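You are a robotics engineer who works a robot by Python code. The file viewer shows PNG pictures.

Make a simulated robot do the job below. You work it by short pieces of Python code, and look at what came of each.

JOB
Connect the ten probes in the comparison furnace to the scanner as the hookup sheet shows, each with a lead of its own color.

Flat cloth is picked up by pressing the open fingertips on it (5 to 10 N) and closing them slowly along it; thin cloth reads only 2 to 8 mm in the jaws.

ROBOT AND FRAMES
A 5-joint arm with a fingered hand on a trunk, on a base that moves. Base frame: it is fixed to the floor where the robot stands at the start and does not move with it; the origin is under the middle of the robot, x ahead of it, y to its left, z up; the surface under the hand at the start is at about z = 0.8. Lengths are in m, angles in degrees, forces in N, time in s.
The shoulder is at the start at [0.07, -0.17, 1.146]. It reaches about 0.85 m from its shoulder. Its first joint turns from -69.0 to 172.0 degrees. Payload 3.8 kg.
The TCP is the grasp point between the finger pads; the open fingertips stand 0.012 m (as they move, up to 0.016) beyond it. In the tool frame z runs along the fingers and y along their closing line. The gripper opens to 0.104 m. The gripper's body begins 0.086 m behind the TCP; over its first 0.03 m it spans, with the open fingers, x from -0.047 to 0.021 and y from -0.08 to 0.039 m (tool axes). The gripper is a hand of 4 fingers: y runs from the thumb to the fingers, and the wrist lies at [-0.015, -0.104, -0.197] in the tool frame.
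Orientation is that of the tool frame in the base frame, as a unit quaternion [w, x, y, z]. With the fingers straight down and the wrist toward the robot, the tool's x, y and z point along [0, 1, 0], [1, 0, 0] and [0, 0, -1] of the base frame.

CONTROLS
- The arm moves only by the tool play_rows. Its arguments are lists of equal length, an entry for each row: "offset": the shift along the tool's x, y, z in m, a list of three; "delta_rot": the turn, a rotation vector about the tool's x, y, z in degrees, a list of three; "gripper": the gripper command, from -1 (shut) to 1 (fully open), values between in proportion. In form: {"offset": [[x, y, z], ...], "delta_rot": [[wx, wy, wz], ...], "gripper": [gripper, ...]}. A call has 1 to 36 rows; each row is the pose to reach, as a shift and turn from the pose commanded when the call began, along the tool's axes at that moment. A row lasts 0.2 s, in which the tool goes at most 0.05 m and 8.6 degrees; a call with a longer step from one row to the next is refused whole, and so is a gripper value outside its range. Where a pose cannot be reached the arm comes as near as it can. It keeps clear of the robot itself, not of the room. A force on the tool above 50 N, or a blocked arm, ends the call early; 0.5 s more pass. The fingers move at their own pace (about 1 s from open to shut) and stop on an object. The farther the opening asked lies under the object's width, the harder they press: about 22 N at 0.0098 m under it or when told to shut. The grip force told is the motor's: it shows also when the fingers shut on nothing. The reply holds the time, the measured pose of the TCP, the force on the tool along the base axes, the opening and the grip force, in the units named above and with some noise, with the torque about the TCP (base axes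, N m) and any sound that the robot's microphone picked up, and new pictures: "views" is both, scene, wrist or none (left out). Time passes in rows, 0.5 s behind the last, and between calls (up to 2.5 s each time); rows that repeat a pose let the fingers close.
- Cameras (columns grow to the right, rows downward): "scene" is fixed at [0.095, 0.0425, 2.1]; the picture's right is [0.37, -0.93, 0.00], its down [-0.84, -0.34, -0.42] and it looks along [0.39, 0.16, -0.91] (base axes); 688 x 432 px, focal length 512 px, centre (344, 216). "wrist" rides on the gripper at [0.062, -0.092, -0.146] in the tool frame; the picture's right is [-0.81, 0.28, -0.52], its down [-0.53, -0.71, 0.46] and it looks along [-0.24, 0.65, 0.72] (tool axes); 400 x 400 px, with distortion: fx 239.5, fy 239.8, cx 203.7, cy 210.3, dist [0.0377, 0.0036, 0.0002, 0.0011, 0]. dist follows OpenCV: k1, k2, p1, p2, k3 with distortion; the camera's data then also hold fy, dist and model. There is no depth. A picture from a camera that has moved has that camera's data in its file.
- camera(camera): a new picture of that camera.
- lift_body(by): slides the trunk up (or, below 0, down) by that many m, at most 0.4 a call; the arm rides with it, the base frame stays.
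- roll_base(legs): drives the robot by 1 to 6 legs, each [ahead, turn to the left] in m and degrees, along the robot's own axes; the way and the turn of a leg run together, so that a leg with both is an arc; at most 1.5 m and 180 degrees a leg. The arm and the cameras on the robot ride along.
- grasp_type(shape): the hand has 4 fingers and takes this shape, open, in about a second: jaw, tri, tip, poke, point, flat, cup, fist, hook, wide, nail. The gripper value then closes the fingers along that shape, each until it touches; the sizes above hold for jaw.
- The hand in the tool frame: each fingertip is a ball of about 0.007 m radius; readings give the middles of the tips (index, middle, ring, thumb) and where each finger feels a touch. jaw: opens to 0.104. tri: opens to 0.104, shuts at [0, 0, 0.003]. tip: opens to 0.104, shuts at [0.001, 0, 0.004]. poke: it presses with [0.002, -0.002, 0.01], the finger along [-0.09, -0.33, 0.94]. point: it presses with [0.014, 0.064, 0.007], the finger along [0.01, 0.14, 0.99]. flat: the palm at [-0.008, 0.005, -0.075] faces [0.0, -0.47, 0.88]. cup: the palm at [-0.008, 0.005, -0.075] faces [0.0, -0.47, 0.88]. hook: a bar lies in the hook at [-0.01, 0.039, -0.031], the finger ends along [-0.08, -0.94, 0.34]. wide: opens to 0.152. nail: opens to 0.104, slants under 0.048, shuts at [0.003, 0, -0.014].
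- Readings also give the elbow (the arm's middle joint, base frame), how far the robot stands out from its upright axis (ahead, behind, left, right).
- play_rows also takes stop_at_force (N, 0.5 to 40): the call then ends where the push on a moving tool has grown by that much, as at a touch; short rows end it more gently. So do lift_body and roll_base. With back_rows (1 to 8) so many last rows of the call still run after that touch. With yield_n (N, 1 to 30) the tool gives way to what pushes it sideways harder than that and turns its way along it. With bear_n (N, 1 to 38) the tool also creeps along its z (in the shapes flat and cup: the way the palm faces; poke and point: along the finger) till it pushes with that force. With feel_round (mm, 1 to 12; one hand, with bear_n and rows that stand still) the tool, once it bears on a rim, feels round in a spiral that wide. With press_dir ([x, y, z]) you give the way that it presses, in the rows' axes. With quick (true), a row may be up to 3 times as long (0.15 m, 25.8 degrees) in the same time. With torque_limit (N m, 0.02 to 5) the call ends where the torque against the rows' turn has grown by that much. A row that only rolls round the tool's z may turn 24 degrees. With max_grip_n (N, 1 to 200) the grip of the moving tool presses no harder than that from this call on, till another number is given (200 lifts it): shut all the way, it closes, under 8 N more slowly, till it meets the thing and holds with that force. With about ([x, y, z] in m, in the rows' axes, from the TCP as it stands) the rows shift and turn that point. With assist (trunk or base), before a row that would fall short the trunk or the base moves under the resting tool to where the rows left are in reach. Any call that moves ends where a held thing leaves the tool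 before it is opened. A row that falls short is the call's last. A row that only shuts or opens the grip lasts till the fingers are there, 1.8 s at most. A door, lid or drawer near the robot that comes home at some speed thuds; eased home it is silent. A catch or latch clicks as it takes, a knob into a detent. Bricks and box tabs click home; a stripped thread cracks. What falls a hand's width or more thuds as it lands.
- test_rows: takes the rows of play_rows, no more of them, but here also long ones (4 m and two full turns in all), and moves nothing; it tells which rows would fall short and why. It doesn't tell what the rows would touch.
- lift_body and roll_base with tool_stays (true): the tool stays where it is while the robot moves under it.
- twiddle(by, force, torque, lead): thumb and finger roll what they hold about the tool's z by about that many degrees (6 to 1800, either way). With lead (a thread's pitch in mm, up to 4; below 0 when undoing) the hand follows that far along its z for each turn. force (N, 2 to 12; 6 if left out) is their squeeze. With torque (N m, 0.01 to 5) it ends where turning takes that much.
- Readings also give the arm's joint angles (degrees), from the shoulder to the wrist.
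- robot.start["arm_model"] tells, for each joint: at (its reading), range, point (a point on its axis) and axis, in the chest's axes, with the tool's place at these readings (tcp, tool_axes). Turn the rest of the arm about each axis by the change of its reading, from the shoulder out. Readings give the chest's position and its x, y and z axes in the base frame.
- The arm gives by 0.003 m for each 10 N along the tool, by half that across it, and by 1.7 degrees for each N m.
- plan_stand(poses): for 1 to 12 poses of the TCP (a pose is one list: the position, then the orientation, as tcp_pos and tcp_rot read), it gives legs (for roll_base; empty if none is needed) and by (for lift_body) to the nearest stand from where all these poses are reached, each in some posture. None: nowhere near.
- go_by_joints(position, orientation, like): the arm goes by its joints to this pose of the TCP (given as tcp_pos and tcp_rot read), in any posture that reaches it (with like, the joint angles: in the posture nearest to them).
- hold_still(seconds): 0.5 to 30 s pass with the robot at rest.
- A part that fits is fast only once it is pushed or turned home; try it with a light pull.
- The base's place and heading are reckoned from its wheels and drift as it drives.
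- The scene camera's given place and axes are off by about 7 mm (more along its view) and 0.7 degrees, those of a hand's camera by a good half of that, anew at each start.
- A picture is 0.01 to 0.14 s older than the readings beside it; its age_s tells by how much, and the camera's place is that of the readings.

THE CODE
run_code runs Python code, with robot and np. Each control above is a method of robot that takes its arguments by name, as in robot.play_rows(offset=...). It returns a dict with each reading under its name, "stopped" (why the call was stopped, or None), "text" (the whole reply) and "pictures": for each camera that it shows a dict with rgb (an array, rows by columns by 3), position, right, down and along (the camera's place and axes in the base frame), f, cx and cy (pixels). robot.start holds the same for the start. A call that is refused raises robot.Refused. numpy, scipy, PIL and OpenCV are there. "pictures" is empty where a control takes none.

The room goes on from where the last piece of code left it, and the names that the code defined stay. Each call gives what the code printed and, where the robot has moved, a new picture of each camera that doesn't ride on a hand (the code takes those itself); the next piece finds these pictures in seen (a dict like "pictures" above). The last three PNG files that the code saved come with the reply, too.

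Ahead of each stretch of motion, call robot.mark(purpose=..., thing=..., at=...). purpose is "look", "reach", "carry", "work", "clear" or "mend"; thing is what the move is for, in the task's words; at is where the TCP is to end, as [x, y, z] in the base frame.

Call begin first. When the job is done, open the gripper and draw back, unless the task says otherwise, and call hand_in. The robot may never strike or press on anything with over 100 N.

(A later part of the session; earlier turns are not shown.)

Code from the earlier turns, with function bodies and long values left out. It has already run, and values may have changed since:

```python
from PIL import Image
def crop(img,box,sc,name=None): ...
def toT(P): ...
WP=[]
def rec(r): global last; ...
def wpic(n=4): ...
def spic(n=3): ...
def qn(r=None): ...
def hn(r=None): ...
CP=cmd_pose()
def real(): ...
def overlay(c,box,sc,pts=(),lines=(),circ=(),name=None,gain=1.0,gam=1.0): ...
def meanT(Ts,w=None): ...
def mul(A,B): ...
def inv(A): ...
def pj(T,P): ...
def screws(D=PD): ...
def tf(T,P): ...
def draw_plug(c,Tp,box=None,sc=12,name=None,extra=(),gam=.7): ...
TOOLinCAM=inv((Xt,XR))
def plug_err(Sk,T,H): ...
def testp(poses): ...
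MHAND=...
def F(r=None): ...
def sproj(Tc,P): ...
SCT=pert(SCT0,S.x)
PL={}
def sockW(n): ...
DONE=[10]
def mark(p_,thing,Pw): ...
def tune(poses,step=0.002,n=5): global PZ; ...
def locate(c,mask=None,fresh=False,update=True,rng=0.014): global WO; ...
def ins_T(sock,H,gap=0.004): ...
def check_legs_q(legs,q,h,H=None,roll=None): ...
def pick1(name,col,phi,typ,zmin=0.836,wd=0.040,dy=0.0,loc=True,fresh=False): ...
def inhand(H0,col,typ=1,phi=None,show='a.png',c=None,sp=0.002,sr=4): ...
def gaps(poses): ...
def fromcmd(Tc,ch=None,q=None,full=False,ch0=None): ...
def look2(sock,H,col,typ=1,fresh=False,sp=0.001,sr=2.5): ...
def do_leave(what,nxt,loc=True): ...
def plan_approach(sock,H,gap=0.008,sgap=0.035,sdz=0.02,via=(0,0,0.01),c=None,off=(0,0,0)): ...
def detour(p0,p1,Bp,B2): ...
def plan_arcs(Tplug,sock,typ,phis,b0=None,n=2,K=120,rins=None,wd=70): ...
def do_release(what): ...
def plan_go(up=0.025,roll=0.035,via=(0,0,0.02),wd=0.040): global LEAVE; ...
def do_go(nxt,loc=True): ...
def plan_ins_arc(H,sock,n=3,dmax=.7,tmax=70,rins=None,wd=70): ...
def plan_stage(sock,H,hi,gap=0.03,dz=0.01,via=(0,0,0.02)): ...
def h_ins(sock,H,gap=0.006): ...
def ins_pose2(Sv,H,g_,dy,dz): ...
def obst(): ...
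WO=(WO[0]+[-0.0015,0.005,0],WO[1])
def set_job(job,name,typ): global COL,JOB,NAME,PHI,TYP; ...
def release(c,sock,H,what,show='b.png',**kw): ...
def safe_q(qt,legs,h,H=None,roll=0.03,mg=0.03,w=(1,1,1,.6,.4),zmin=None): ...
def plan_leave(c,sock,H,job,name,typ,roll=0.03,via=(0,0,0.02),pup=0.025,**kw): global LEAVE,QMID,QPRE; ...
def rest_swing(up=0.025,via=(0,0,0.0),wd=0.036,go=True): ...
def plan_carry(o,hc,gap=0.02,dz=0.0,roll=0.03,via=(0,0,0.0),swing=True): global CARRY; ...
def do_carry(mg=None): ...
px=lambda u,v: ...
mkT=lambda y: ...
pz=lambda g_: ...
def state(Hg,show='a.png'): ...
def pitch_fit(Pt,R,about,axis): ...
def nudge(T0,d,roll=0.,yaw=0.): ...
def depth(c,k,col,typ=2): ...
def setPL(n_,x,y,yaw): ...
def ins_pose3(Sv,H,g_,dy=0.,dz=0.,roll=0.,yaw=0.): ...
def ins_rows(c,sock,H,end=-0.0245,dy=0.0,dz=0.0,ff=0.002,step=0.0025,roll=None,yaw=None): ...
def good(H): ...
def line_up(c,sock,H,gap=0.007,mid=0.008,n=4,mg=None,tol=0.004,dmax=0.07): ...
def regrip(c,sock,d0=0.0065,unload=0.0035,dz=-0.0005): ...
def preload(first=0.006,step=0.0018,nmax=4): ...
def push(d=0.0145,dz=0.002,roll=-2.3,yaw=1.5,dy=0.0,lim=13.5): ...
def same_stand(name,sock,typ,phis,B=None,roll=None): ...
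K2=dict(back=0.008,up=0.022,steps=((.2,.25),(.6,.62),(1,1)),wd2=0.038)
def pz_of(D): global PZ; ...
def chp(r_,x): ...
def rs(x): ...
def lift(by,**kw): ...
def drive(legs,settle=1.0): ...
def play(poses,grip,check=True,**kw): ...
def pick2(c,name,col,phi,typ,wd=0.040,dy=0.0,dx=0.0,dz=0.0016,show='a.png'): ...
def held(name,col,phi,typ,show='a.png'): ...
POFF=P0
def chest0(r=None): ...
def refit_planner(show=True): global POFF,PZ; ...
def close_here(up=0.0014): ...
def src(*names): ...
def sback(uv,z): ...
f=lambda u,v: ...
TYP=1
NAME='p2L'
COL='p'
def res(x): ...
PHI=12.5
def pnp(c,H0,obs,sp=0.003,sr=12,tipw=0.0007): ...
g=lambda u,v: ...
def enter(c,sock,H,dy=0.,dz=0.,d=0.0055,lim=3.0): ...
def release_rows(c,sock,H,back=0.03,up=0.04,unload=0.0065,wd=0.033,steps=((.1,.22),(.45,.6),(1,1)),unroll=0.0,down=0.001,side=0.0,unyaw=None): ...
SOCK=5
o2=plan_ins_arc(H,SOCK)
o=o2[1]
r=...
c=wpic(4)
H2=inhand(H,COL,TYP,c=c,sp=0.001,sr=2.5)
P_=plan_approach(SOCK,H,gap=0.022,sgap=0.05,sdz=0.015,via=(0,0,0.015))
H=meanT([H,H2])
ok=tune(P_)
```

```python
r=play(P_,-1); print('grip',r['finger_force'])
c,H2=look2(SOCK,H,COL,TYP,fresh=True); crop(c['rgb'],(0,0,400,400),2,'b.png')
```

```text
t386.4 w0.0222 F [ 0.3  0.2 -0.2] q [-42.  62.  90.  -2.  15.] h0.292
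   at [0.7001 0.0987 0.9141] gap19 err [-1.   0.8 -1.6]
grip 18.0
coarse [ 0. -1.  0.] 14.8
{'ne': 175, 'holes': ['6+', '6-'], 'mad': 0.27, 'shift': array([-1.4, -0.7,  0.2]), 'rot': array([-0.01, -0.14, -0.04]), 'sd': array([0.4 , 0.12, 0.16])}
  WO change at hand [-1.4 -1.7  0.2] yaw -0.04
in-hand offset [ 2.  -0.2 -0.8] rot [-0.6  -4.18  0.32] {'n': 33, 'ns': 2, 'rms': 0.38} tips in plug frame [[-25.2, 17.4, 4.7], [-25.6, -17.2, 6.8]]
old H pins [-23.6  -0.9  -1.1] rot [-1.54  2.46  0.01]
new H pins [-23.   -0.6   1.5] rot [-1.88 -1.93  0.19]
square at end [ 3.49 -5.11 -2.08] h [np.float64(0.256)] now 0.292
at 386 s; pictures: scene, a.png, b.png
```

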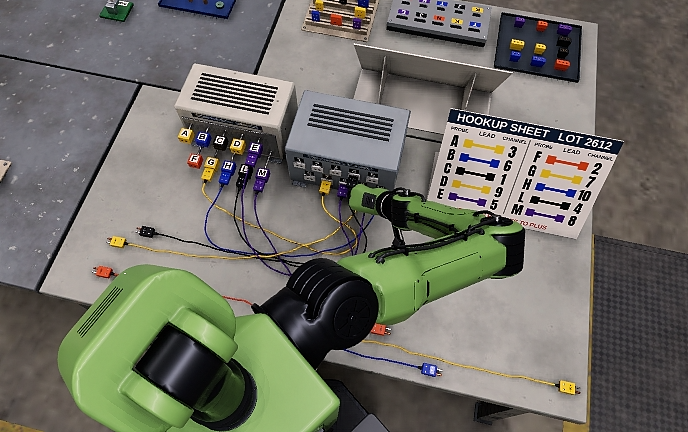

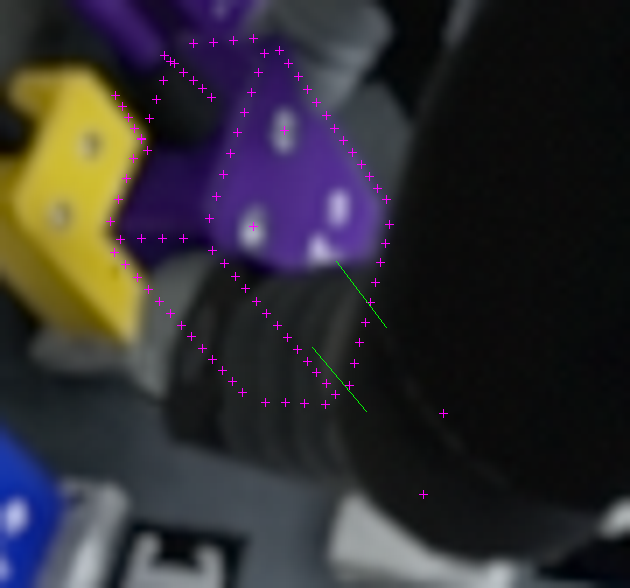

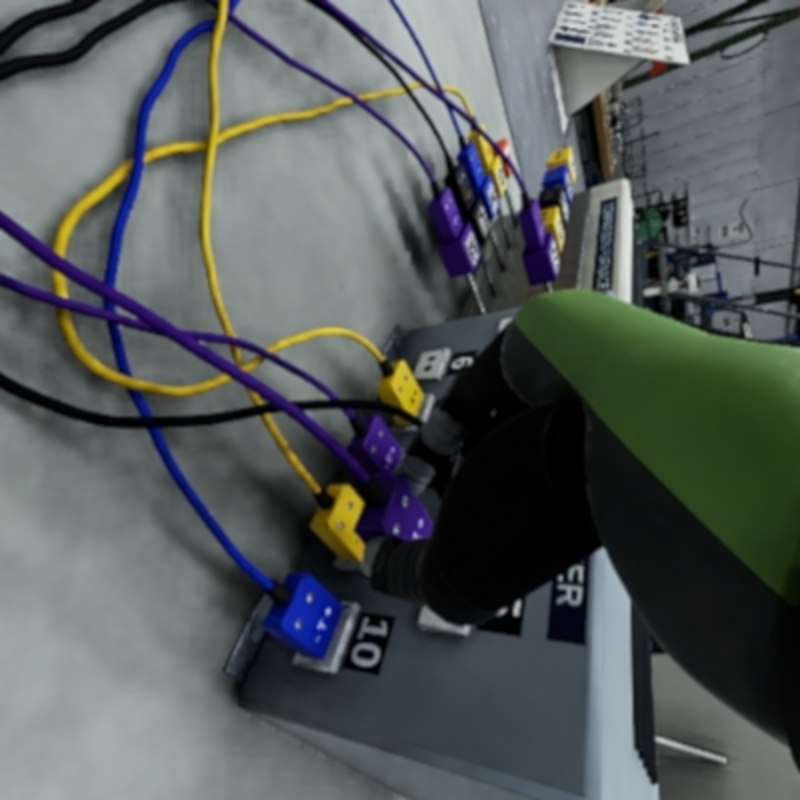

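```python
def side(cs,Hs,box=(168,222,228,285),sc=9,name='a.png'):
    ims=[draw_plug(c_,mul(TOOLinCAM,h_),box=box,sc=sc) if h_ is not None else overlay(c_,box,sc,gam=.7) for c_,h_ in zip(cs,Hs)]
    im=Image.new('RGB',(sum(i.width for i in ims),ims[0].height)); x=0
    for i in ims: im.paste(i,(x,0)); x+=i.width
    im.save(name)
side([WP[-3],WP[-2],WP[-1]],[None]*3); side([WP[-2],WP[-1],WP[-1]],[H,H,H2],name='b.png')
print([w['read']['clock'] for w in WP[-3:]],[(w['read']['fingertips'][0],w['read']['fingertips'][3]) for w in WP[-3:]])
```

```text
[377.3, 381.4, 386.4] [([0.0017, 0.0172, 0.0047], [0.0, -0.0169, 0.0024]), ([0.0017, 0.0172, 0.0047], [0.0006, -0.0173, 0.0025]), ([0.0017, 0.0172, 0.0047], [0.0006, -0.0173, 0.0025])]
at 386 s; pictures: a.png, b.png
```

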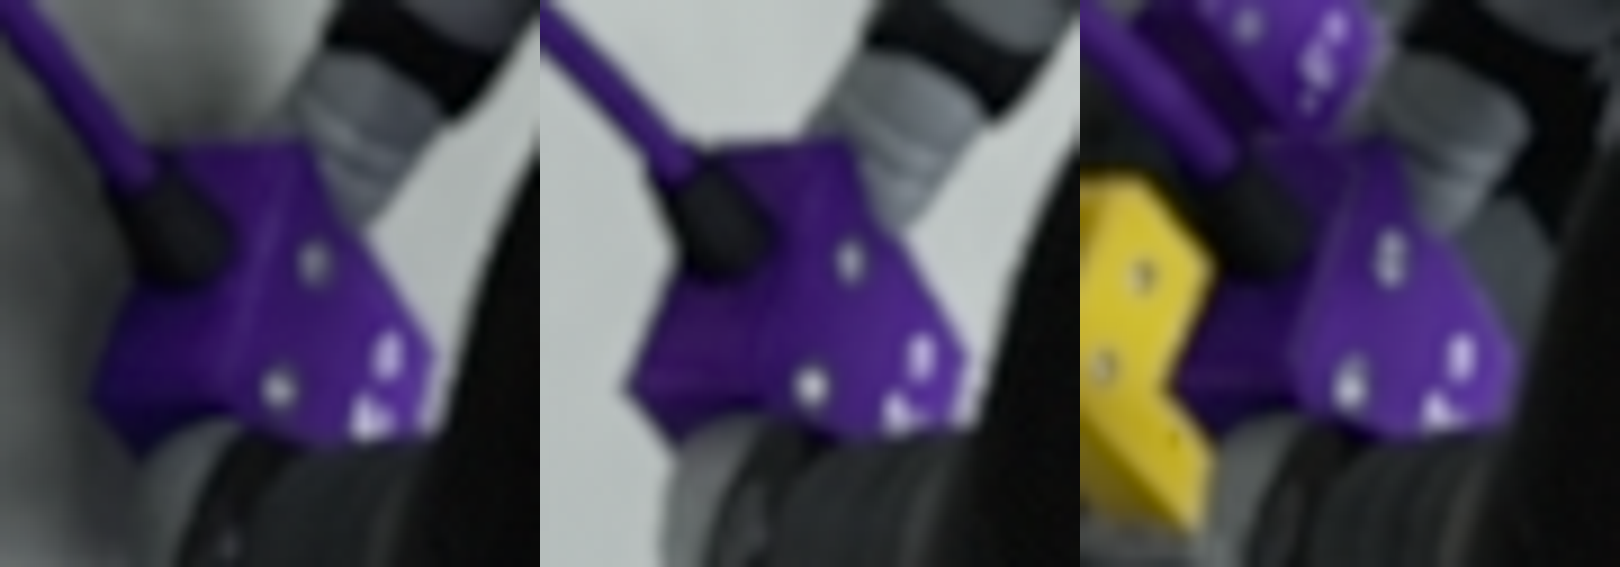

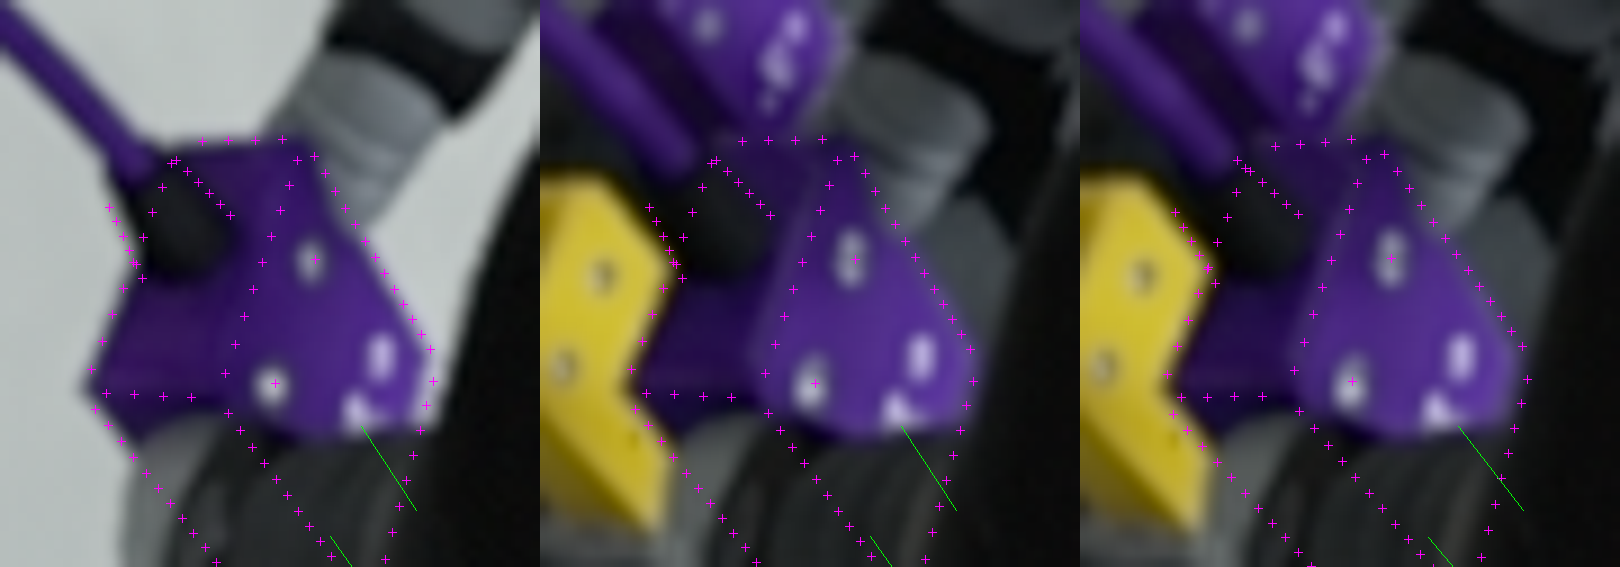

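```python
r=line_up(c,SOCK,H,gap=0.005,mid=0.006,n=4)
c,H2=look2(SOCK,H,COL,TYP); side([WP[-3],WP[-1]],[H,H],name='b.png')
```

```text
h 0.281 by -0.011 {'scan': (0.005, 12, 3), 'plugs': (0.012, 0, 1)} end {'scan': (0.005, 12), 'plugs': (0.009, 0)} gaps [17, 18, 19, 19, 19] rot [0.   3.46 0.  ] q [-42.  66.  88.   1.  20.]
t387.6 w0.0222 F [-0.8 -0.7 -0.8] q [-42.  66.  88.   1.  20.] h0.292
   at [0.7184 0.0981 0.9284] gap20 err [-0.2  1.5 -0.1]
t388.5 w0.0222 F [ 0.2  0.4 -1. ] q [-42.  66.  87.   1.  19.] h0.281
   at [0.717  0.097  0.9177] gap19 err [-1.4 -1.1  0.2]
grip 17.7
{'ne': 211, 'holes': ['1+', '1-', '6+', '6-'], 'mad': 0.29, 'shift': array([ 1.6,  1.2, -0.3]), 'rot': array([-0.11,  0.04,  0.16]), 'sd': array([0.28, 0.15, 0.23])}
  WO change at hand [ 1.6  1.2 -0.3] yaw 0.16
in-hand offset [ 1.3 -0.  -0.8] rot [ 1.34 -0.19  0.61] {'n': 33, 'ns': 2, 'rms': 0.22} tips in plug frame [[-24.8, 17.4, 3.7], [-25.5, -17.0, 6.9]]
old H pins [-3.4  0.5  1.5] rot [-0.16  3.36  0.09]
new H pins [-3.6  1.1  1.8] rot [1.46 2.95 0.47]
square at end [ 1.24 -1.52 -0.4 ] h [np.float64(0.263)] now 0.281
at 388 s; pictures: scene, a.png, b.png
```

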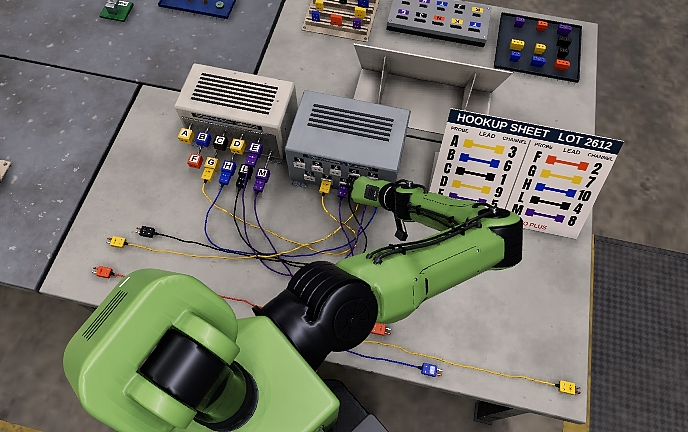

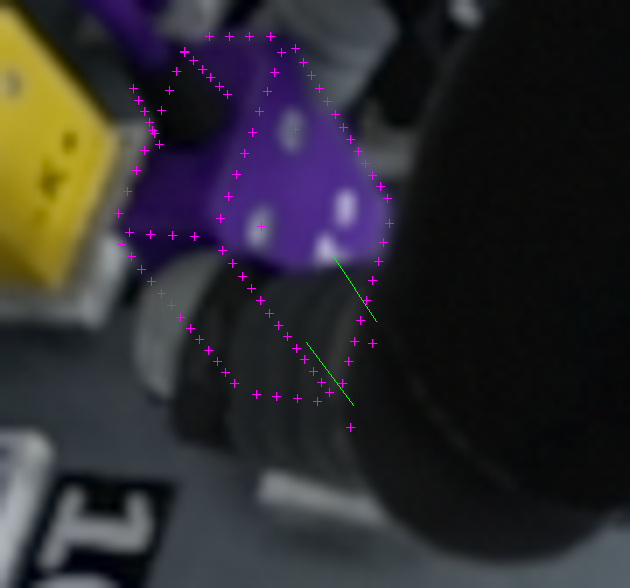

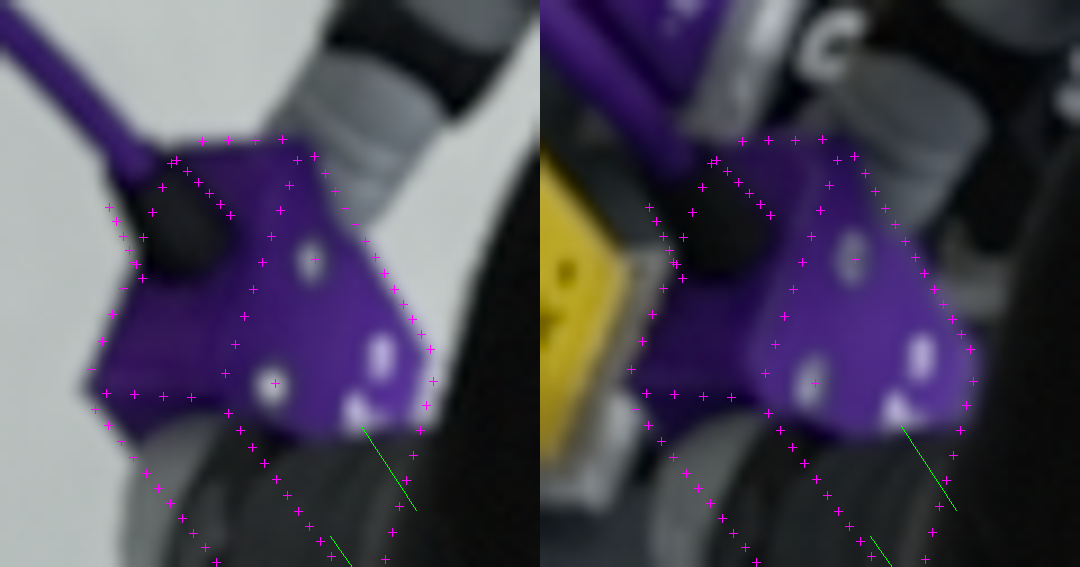

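```python
mark('work','purple lead\'s plug into channel 5',ins_T(SOCK,H,-0.015)[0])
r=enter(c,SOCK,H,dy=0,dz=0.0,d=0.006,lim=3.5)
c=wpic(6); locate(c,MHAND); Tt=mul(c['Tw'],TOOLinCAM); e=plug_err(sockW(SOCK),Tt,H); print('pins',(e[0]*1e3).round(1),e[1],'torque',toT(last['ft_torque']).round(2),last['fingertips'][0],last['fingertips'][3]); side([WP[-2],WP[-1]],[H,H],name='b.png')
```

```text
t389.9 w0.0222 F [-1.6  0.9  0.4] q [-40.  64.  86.   1.  16.] h0.281
   at [0.7278 0.0993 0.9136] gap21 err [-1.1  2.5 -1.2]
cmd pins [ 6.9  0.7 -1.3]
{'ne': 219, 'holes': ['1+', '1-', '2+', '6+', '6-'], 'mad': 0.28, 'shift': array([ 0.5, -0.7, -0. ]), 'rot': array([-0.11,  0.12,  0.05]), 'sd': array([0.24, 0.14, 0.2 ])}
  WO change at hand [ 0.5 -0.7 -0. ] yaw 0.05
pins [ 5.8  0.8 -0.5] [-0.11  1.14 -0.  ] torque [-0.01 -0.03  0.  ] [0.0017, 0.0172, 0.0047] [0.0006, -0.0173, 0.0025]
at 390 s; pictures: scene, b.png
```

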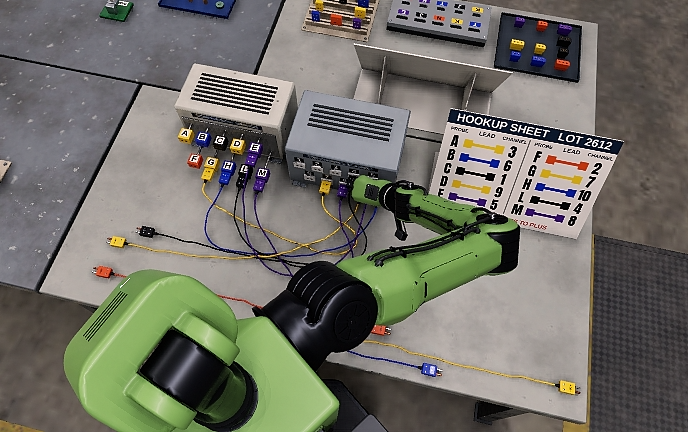

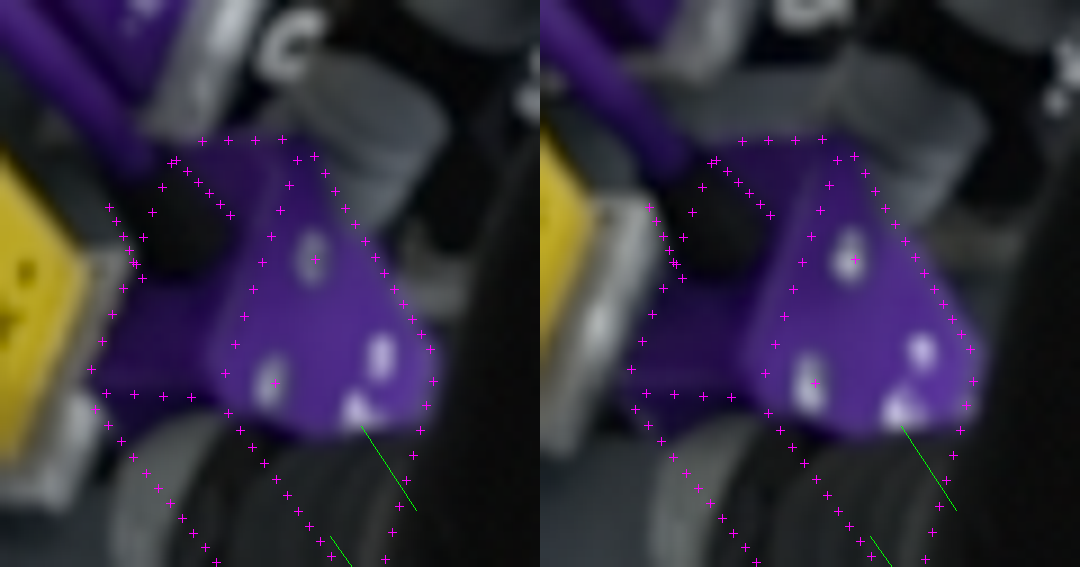

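```python
def push(d=0.0145,dz=0.002,roll=-2.3,yaw=1.5,dy=0.0,lim=13.5,mg=200):
    T0=fromcmd(CP); n=max(2,int(np.ceil(d/0.0022))); Ts=[nudge(T0,[d*u,dy*min(1,1.4*u),dz*min(1,1.5*u)],roll*min(1,1.5*u),yaw*min(1,1.5*u))[0] for u in np.arange(1,n+1)/n]
    print('gaps',gaps(Ts)[-1]); r=play(Ts,-1,stop_at_force=lim,max_grip_n=mg); print('   grip',r['finger_force'],'torque',toT(r['ft_torque']).round(2),r['fingertips'][0],r['fingertips'][3]); return r
def seatpic(k,name='b.png',sc=8):
    c=wpic(6); locate(c,MHAND); Tp=mul(inv(c['Tw']),sockW(k)); draw_plug(c,Tp,sc=sc,name=name); Tt=mul(c['Tw'],TOOLinCAM); e=plug_err(sockW(k),Tt,H); print('tool-based pins',(e[0]*1e3).round(1),e[1]); return c
r=push(d=0.018,dz=0.002,roll=-3.5,yaw=1.5,dy=-0.0035,lim=16)
c=seatpic(SOCK); d=depth(c,SOCK,COL,TYP)
```

```text
gaps 20
t392.1 w0.0214 F [-14.9   4.9  -2.4] q [-38.  62.  85.  -1.   9.] h0.281
   at [0.739  0.0983 0.9158] gap20 err [-8.6  4.8  0.6]
   grip 22.1 torque [-0.03  0.08  0.13] [0.0003, 0.0163, 0.0027] [0.0042, -0.016, 0.0018]
{'ne': 225, 'holes': ['1+', '1-', '2+', '2-', '6+', '6-'], 'mad': 0.27, 'shift': array([-0.7,  0.6, -0.6]), 'rot': array([-0.1 ,  0.07, -0.04]), 'sd': array([0.24, 0.14, 0.16])}
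  WO change at hand [-0.7  0.6 -0.6] yaw -0.04
tool-based pins [16.5  1.4  4.8] [-3.36 -3.96  1.79]
depth in 5 13.3 mm rms 0.29 n 40
at 392 s; pictures: scene, b.png
```

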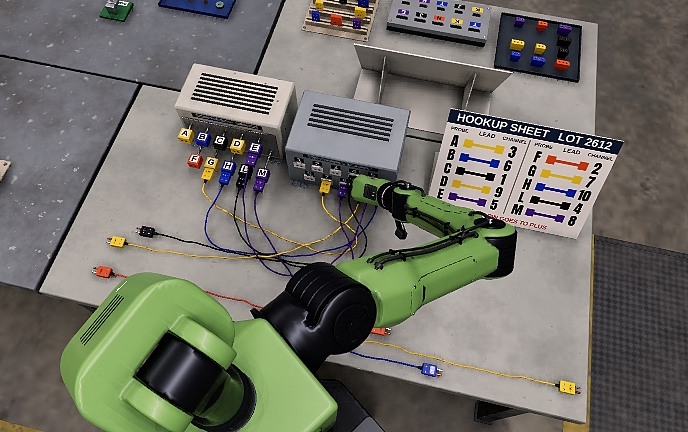

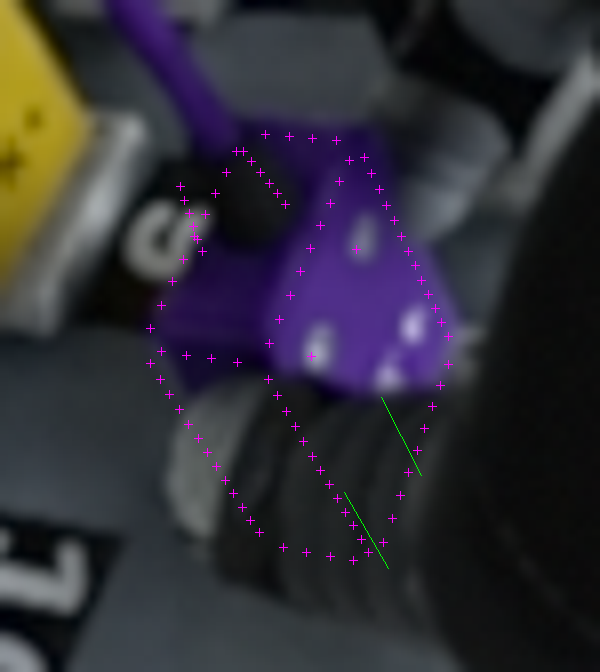

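```python
def mouth():
    Fw=WO[1]@F(); tq=WO[1]@toT(last['ft_torque']); r_=tf(WO,real()[0])-sockW(SOCK)[0]; r_[1]=0; r_[2]=0.0085
    m=-tq+np.cross(r_,-Fw); print('   on plug F',(-Fw).round(1),'M',m.round(2)); return -Fw,m
mouth()
r=push(d=0.003,dz=-0.0025,roll=-0.5,yaw=0,dy=0.0,lim=6); mouth()
c=seatpic(SOCK); d=depth(c,SOCK,COL,TYP)
```

```text
on plug F [15.  -4.6  2.4] M [ 0.07  0.12 -0.01]
gaps 18
t393.3 STOPPED: stopped in row 2: the force on the tool changed by as much as was asked; the commanded pose now lies on the row's line, as far along as the tool got w0.0214 F [-9.3  1.7  2.2] q [-37.  61.  85.  -2.   7.] h0.281 HEARD snap
    stopped in row 2 : the force on the tool changed by as much as was asked; the commanded pose now lies on the row's line, as far along as the tool got
   at [0.7402 0.0991 0.9132] gap22 err [-8.5  6.5 -0.9]
   grip 22.0 torque [0.07 0.04 0.  ] [0.0003, 0.0163, 0.0027] [0.0022, -0.016, 0.0023]
   on plug F [ 9.3 -1.5 -2.2] M [-0.05 -0.02  0.04]
{'ne': 227, 'holes': ['1+', '1-', '2+', '2-', '6+', '6-'], 'mad': 0.28, 'shift': array([ 0.2, -0.3,  0.7]), 'rot': array([-0.12, -0.01, -0.08]), 'sd': array([0.24, 0.15, 0.2 ])}
  WO change at hand [ 0.2 -0.3  0.7] yaw -0.08
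tool-based pins [19.6  0.8  3.8] [-3.76 -5.02  1.52]
depth in 5 17.2 mm rms 0.31 n 34
at 393 s; pictures: scene, b.png
```

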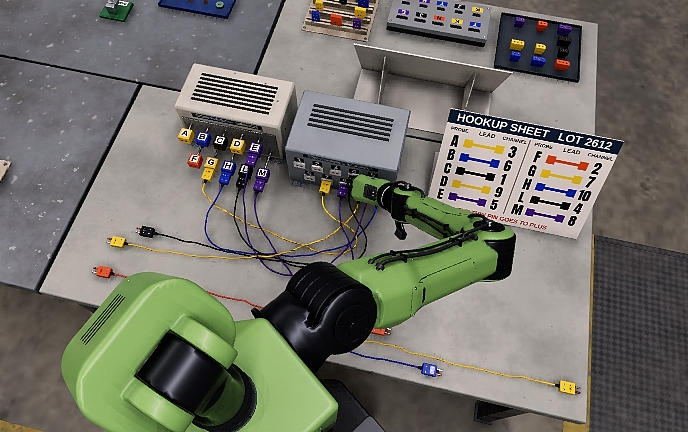

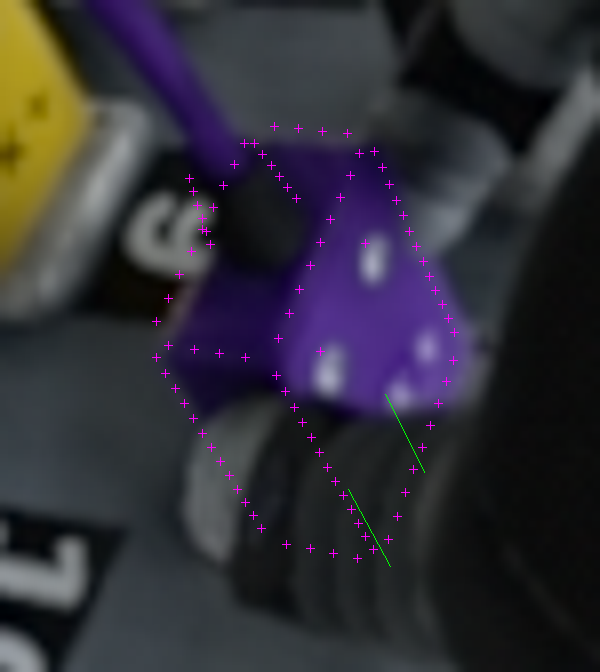

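```python
c=seatpic(SOCK); d=depth(c,SOCK,COL,TYP)
for k,cl in((10,'b'),(9,'y'),(8,'p'),(7,'y')): depth(c,k,cl,2)
pts=[]
for k in(5,10,9,8,7): pts+=list(pj(c['Tw'],tf(sockW(k),screws())))+list(pj(c['Tw'],tf(sockW(k),[[x,y,.00635] for x in(0,-.034) for y in(.0127,-.0127)])))
overlay(c,(90,130,260,340),5,pts=pts,name='a.png',gam=.7)
```

```text
{'ne': 225, 'holes': ['1+', '1-', '2+', '2-', '6+', '6-'], 'mad': 0.28, 'shift': array([-0. , -0. ,  0.7]), 'rot': array([-0.11, -0.03, -0.  ]), 'sd': array([0.24, 0.15, 0.19])}
  WO change at hand [-0.  -0.   0.7] yaw -0.00
tool-based pins [19.6  0.8  3.8] [-3.74 -5.04  1.52]
depth in 5 17.1 mm rms 0.29 n 34
depth in 10 16.4 mm rms 0.34 n 75
depth in 9 15.9 mm rms 0.46 n 70
depth in 8 16.1 mm rms 0.38 n 68
depth in 7 15.8 mm rms 0.28 n 68
at 393 s; pictures: b.png, a.png
```

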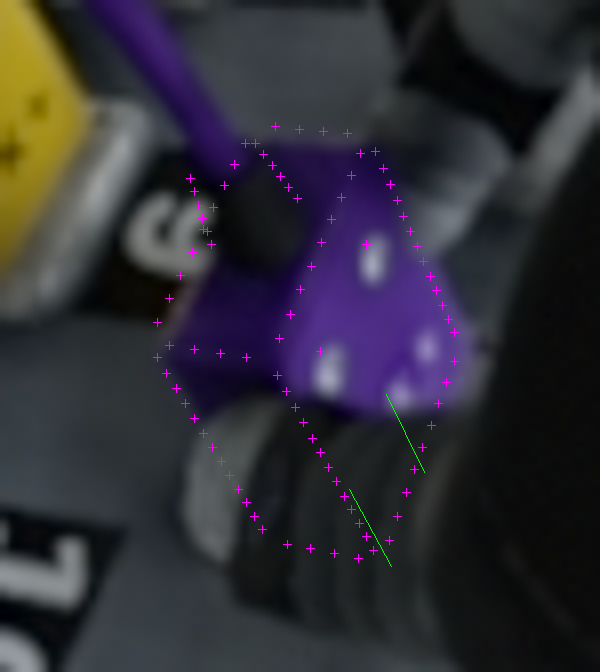

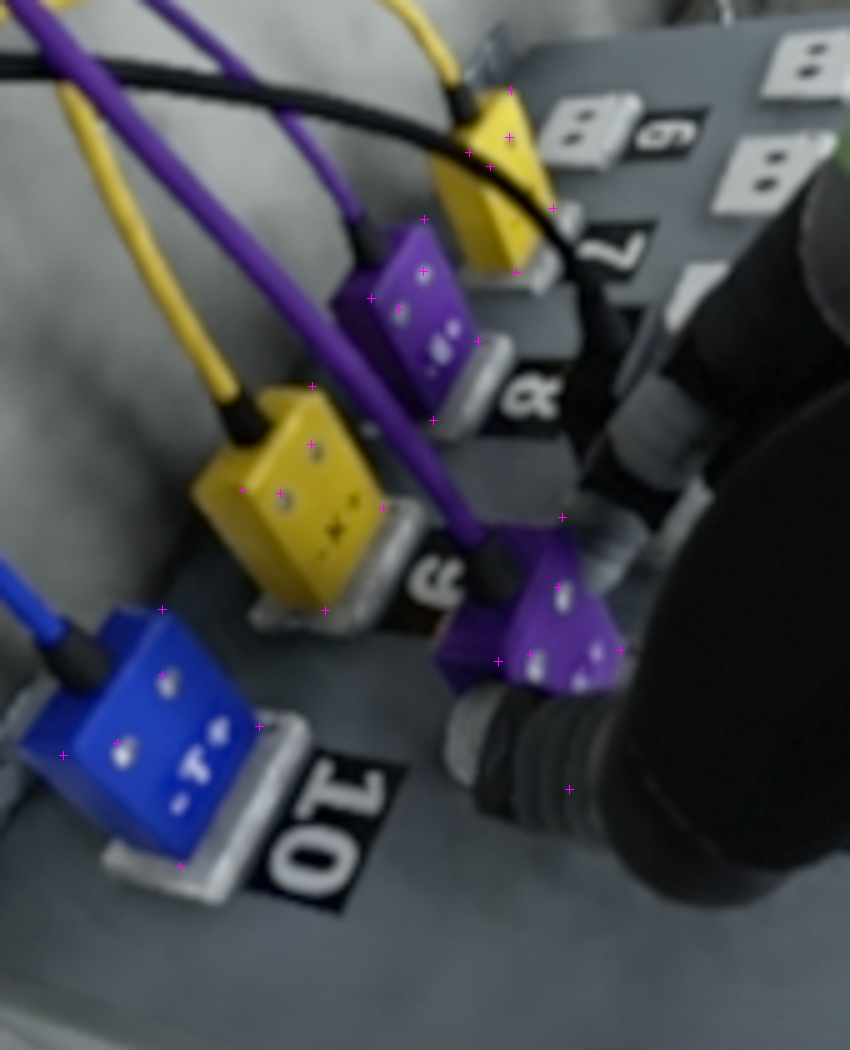

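```python
DONE.append(5); print(same_stand('b2R',6,2,[25,30,35]))
out=plan_arcs(PL['b2R'],6,2,[28,32,35],K=80)
```

```text
25 pick - | ins -
30 pick - | ins -
35 pick - | ins -
None
0 c136 phi28 [[-0.31, -34.23], [0.0, 41.06]] [-0.18, -0.05, 62.5] h0.134 M22 q[-42, 53, 126, -103, 86] Dx2.1 Sl-2.3 
      arc [0.5, -9.0] detour 0.01 s1.00 [0.08, 0.37, 53.5] h0.235 M25 q[-46, 67, 83, 8, 21] Dx2.2 Sl3.4
1 c138 phi28 [[-0.27, -45.78], [0.0, 47.61]] [-0.16, 0.0, 57.5] h0.118 M22 q[-49, 58, 131, -102, 89] Dx2.3 Sl-2.6 
      arc [0.42, -1.5] detour 0.02 s1.00 [0.07, 0.35, 56.0] h0.235 M26 q[-45, 67, 82, 8, 23] Dx2.2 Sl3.2
2 c132 phi32 [[-0.31, -22.44], [0.0, 41.77]] [-0.16, -0.07, 75.0] h0.167 M22 q[-50, 48, 121, -103, 96] Dx2.3 Sl-2.2 
      arc [0.54, -24.0] detour 0.00 s1.00 [0.08, 0.4, 51.0] h0.239 M26 q[-43, 65, 81, 10, 14] Dx2.1 Sl2.9
3 c134 phi32 [[-0.3, -41.83], [0.0, 51.15]] [-0.18, -0.02, 65.0] h0.151 M20 q[-48, 53, 122, -101, 89] Dx2.0 Sl-2.4 
      arc [0.5, -13.5] detour 0.00 s1.00 [0.08, 0.4, 51.5] h0.241 M26 q[-43, 64, 81, 10, 14] Dx2.0 Sl2.8
4 c136 phi35 [[-0.34, -5.43], [0.0, 37.26]] [-0.14, -0.12, 87.5] h0.205 M22 q[-50, 40, 114, -103, 100] Dx2.0 Sl-1.7 
      arc [0.6, -39.0] detour 0.02 s0.50 [0.08, 0.42, 48.5] h0.233 M25 q[-42, 64, 81, 11, 11] Dx2.2 Sl2.7
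5 c136 phi35 [[-0.35, -21.16], [0.0, 42.99]] [-0.18, -0.1, 77.5] h0.188 M21 q[-44, 45, 113, -103, 91] Dx1.9 Sl-2.0 
      arc [0.58, -28.5] detour 0.01 s0.50 [0.08, 0.41, 49.0] h0.232 M25 q[-42, 64, 82, 10, 11] Dx2.1 Sl2.8
at 393 s; pictures: none, as the robot has not moved
```

```python
plan_leave(c,5,H,out[2],'b2R',2,unload=0.007,unroll=4,down=0.0,side=0.001,via=(-0.02,0,0.01),wd=0.032,**K2)
print('QPRE',QPRE.round(0),'QMID',QMID.round(0))
```

```text
pre: h0.176 turn [-0.59 -2.22  1.03] q [ -52.   51.  123. -104.   98.] clear {'table': (0.028, 1)}
safe q [ -52.   51.  123. -104.   98.] target [ -52.   51.  123. -104.   98.]
legs [[-0.314, -22.439], [0.0, 41.766]] end [-0.16  -0.075 75.   ] hand [[0.51, -0.07, 0.94], [0.36, -0.28, 0.94], [0.17, -0.45, 0.94], [0.29, -0.3, 0.94], [0.34, -0.13, 0.94]] leg dist 0.587 max bx 0.062 clear {}
release clear {'scan': (0.007, 5, 0), 'plugs': (-0.004, 0, 0)} 
swing 20 [ -57.   51.   92. -104.   28.] [-46.  78. 123.  -7.  98.] {'scan': (0.016, 5, 0), 'plugs': (0.013, 0, 0)}
  path [[0.732, 0.095, 0.937], [0.728, 0.095, 0.938], [0.652, 0.059, 0.945], [0.581, -0.01, 0.942], [0.533, -0.058, 0.943], [0.512, -0.075, 0.948]]
25 every row is in reach
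gaps [18, 17, 7, 2, 7, 10, 12, 12]
QPRE [ -52.   51.  123. -104.   98.] QMID [ -52.   51.  123. -104.   98.]
at 393 s; pictures: scene
```

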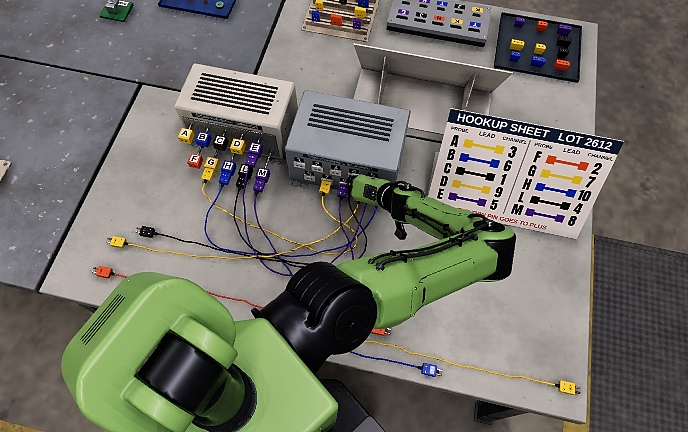

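```python
c=do_leave('purple lead\'s plug in channel 5','blue lead\'s right plug',loc=False)
if c is not None: c=pick1(NAME,COL,PHI,TYP,wd=0.038,loc=False)
```

```text
t395.4 w0.0325 F [ 0.4  0.4 -0.6] q [-46.  74.  90.  -3.  26.] h0.281
   at [0.7301 0.0973 0.9361] gap20 err [-2.   2.7 -1.1]
t399.8 w0.0376 F [1.  0.8 0.1] q [ -51.   50.  123. -104.   97.] h0.281
   at [ 0.5154 -0.0722  0.9475] gap14 err [ 3.7  2.8 -0. ]
t404.5 w0.0376 F [0.  0.7 0. ] q [ -53.   51.  126. -106.   99.] h0.280
   at [ 0.3456 -0.1282  0.9522] gap21
  base [-0.1528 -0.078  75.3728] roll 0.0389 pitch 0.0057 poff [ 4. -1. -1.]
h exact [(np.float64(0.159), array([ -51.9,   48.5,  123.3, -103.5,   98.1]))] by -0.118
t407.3 w0.0376 F [-0.5  0.7  0.1] q [ -53.   52.  126. -106.  100.] h0.162
   at [ 0.3434 -0.1272  0.8345] gap19 err [-2.1  1.1  0.4]
b2R score 0.56 mid [ 0.3367 -0.1419  0.8064] yaw -89.2 moved [ 2.4 -4.3  0. ] {'n': 49, 'ns': 2, 'rms': 0.14}
to go [ -6.5  -7.3 -19.1] [0.53 2.2  1.53] off-square [ 0.18  0.99 -0.47] M18 {'table': (0.003, 0)}
at 407 s; pictures: scene, b.png, a.png
```

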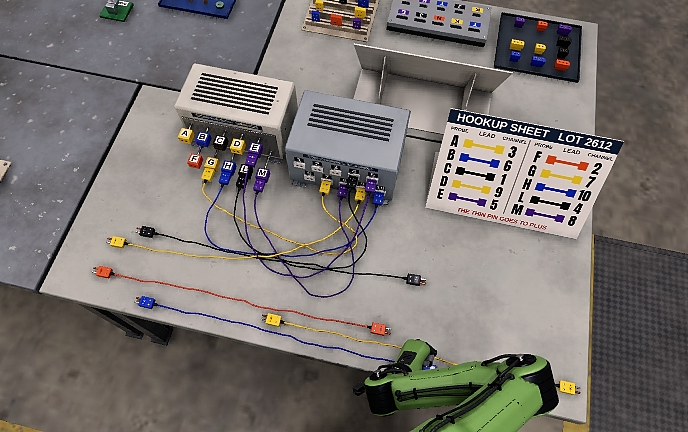

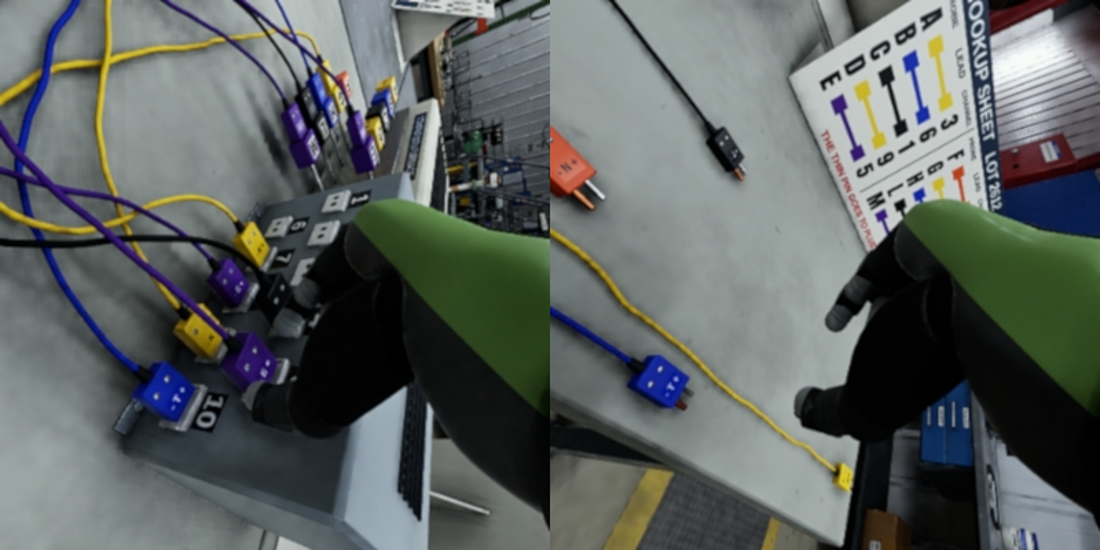

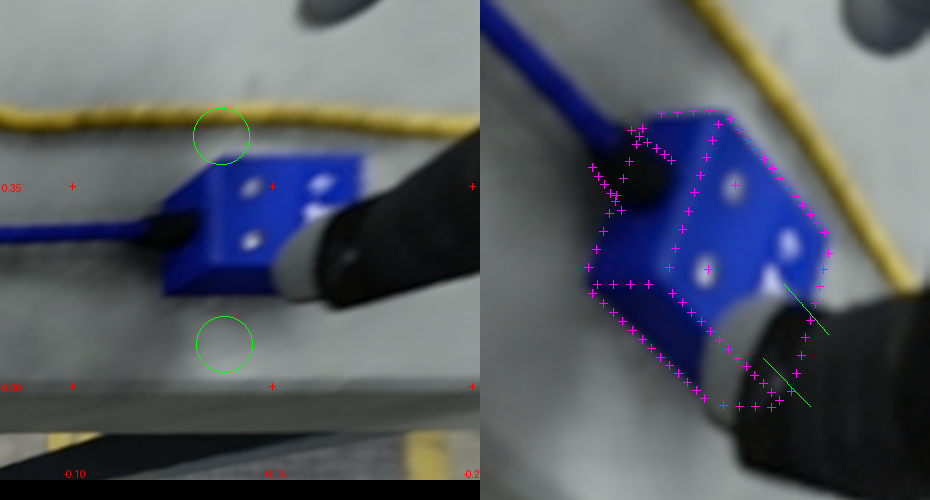

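```python
H=pick2(c,NAME,COL,PHI,TYP,wd=0.035,dz=0.0008)
if H is not None:
    print(good(H)); CG=WP[-1]; SOCK=6; o2=plan_ins_arc(H,SOCK); print((tf(inv(H),np.array(last['fingertips'])[[0,3]])*1e3).round(1))
```

```text
t409.8 w0.0247 F [0.3 0.1 0.4] q [ -54.   50.  123. -100.   98.] h0.162
   at [ 0.3364 -0.135   0.8148] gap19 err [1.5 4.1 0.2]
grip 18.1
{'n': 32, 'ns': 2, 'rms': 0.22} tool z 0.8145 in-hand offset [ 0.7 -0.3 -0. ] rot [ 1.12 -0.02  1.38]
True
0 c67 arc [  0.53 -24.  ] detour 0.00 s0.75 [0.08, 0.39, 51.37] h0.238 M24 q[-43, 65, 84, 6, 15] Dx2.0 Sl2.7
1 c72 arc [  0.49 -22.  ] detour 0.00 s0.75 [0.06, 0.36, 53.37] h0.220 M24 q[-43, 68, 84, 3, 20] Dx2.3 Sl3.2
2 c75 arc [  0.45 -19.  ] detour 0.00 s1.00 [0.03, 0.33, 56.37] h0.208 M25 q[-42, 71, 82, 3, 25] Dx2.6 Sl3.2
[[-25.1  19.1   5. ]
 [-24.6 -16.2   7.1]]
at 410 s; pictures: scene, a.png
```

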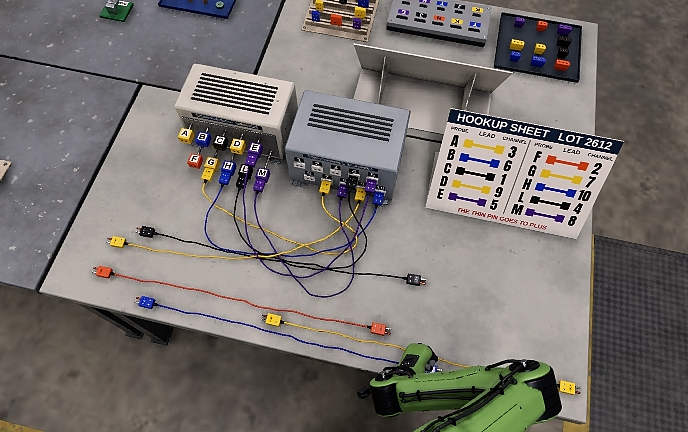

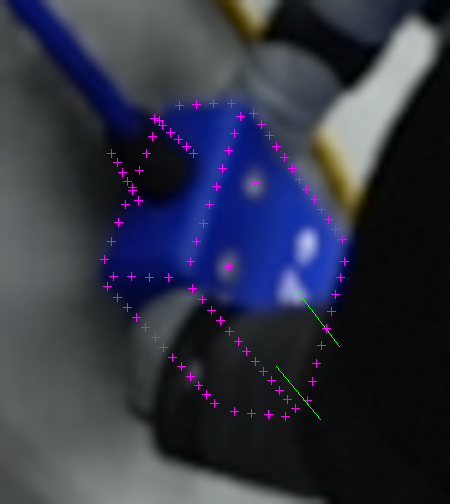

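```python
def carry2(o,hc,gap=0.022,sgap=0.05,sdz=0.015,via=(0,0,0.015),what=''):
    global H,P_
    mark('carry',what,ins_T(SOCK,H,0.007)[0])
    r=lift(hc-hn()); print('grip',r['finger_force'])
    if r['stopped']: return None
    r=drive([o[0]]); print('grip',r['finger_force'])
    if r['stopped']: return None
    c=wpic(6); H2=inhand(H,COL,TYP,c=c,sp=0.001,sr=2.5,show=None); side([CG,c],[H,H]); crop(c['rgb'],(0,0,400,400),2,'b.png')
    hi=h_ins(SOCK,H); P_=plan_approach(SOCK,H,gap=gap,sgap=sgap,sdz=sdz,via=via); return c,H2
o=o2[0]; check_legs_q([o[0]],qn(),0.245,H,roll=0.03)
c,H2=carry2(o,0.245,sdz=0.025,sgap=0.055,what='blue lead\'s plug to channel 6')
```

```text
legs [[0.53, -24.0]] end [ 0.083   0.3924 51.3728] hand [[0.33, -0.14, 0.9], [0.4, 0.01, 0.9], [0.5, 0.14, 0.9]] leg dist 0.487 max bx 0.083 clear {}
t411.2 w0.0234 F [-0.8  0.4 -0.4] q [ -54.   50.  124. -100.   98.] h0.245
   at [ 0.3371 -0.1347  0.8976] gap20 err [ 0.7  0.4 -0.2]
grip 18.3
t414.6 w0.0233 F [-0.2 -0.1 -0.7] q [-52.  49. 120. -98.  96.] h0.244
   at [0.5065 0.1421 0.891 ] gap11
  base [ 0.0908  0.3968 50.4728] roll 0.0218 pitch 0.0001 poff [ 4. -2. -1.]
grip 17.7
in-hand offset [ 1.5 -0.  -0.1] rot [0.9  0.17 0.48] {'n': 35, 'ns': 2, 'rms': 0.35} tips in plug frame [[-24.1, 16.8, 4.9], [-25.2, -16.6, 7.1]]
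ins [0.09, 0.4, 50.47] h0.224 M12 q[-44, 66, 82, 8, 17] Dx2.2 Sl3.2
rows 24 [-59.  50.  84. -97.  12.] [-45.  77. 121.   7.  95.] end rot [-0.29  0.5   0.24] {'table': (0.042, 0, 23), 'scan': (0.022, 13, 22), 'plugs': (0.014, 1, 23)} gaps [8, 7, 4, 2, 4, 10, 14, 14]
  path [[0.506, 0.141, 0.892], [0.538, 0.164, 0.894], [0.571, 0.193, 0.893], [0.607, 0.223, 0.887], [0.645, 0.253, 0.88], [0.69, 0.276, 0.875], [0.702, 0.273, 0.854]] would fall short: row 15, 16, 18, 19, 20 (row 15: the arm can't take that pose from this posture; short by 0.008 m and 3.0 degrees; no clear posture reaches the last pose from here; with assist the robot looks for a place from which the rows are in reach)
at 416 s; pictures: scene, a.png, b.png
```

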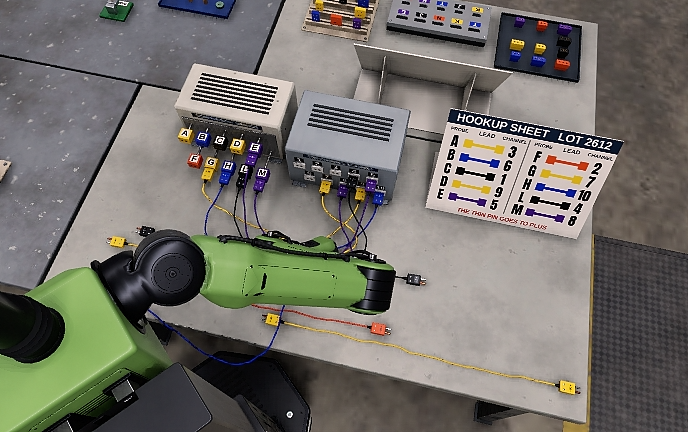

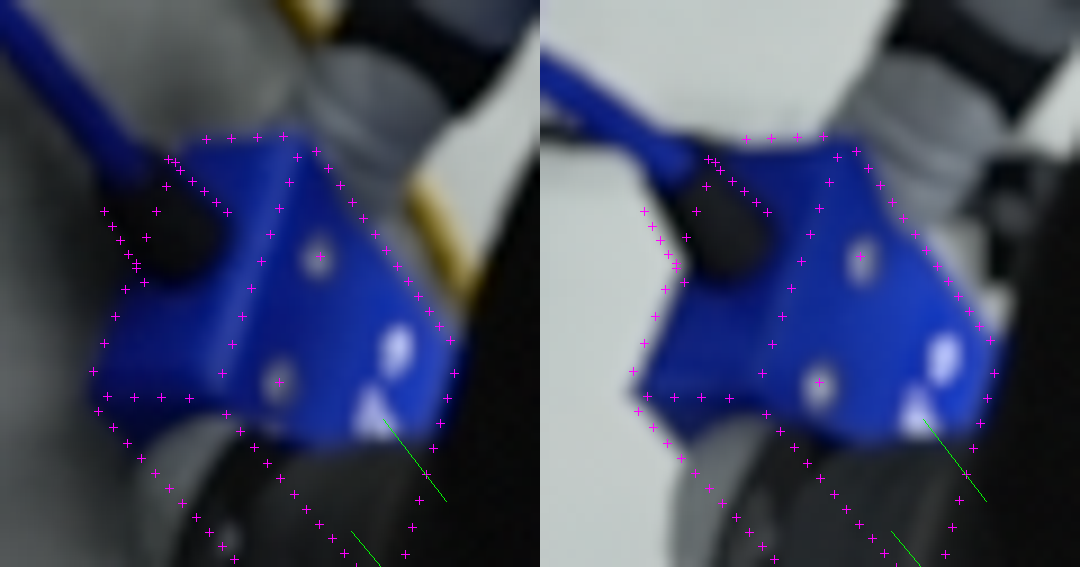

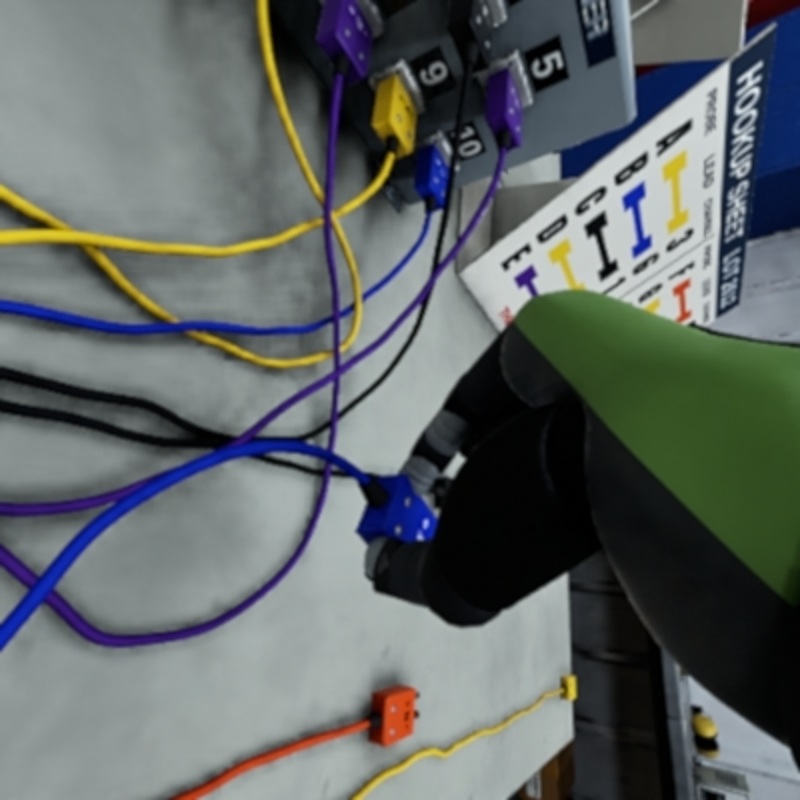

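```python
s=spic(8); crop(s,(90,270,310,390),6,'a.png')
print(sproj(SCT,tf(PL['b2L'],[-.017,0,0])))
locate(c,MHAND,fresh=True)
```

```text
[146.5439 302.0835]
coarse [0. 0. 0.] 12.8
{'ne': 56, 'holes': [], 'mad': 0.17, 'shift': array([ 4.4,  8.6, -0.6]), 'rot': array([ 0.11, -0.04, -2.25]), 'sd': array([0.74, 1.32, 1.22])}
  WO change at hand [ 4.4  8.6 -0.6] yaw -2.25
at 416 s; pictures: a.png
```

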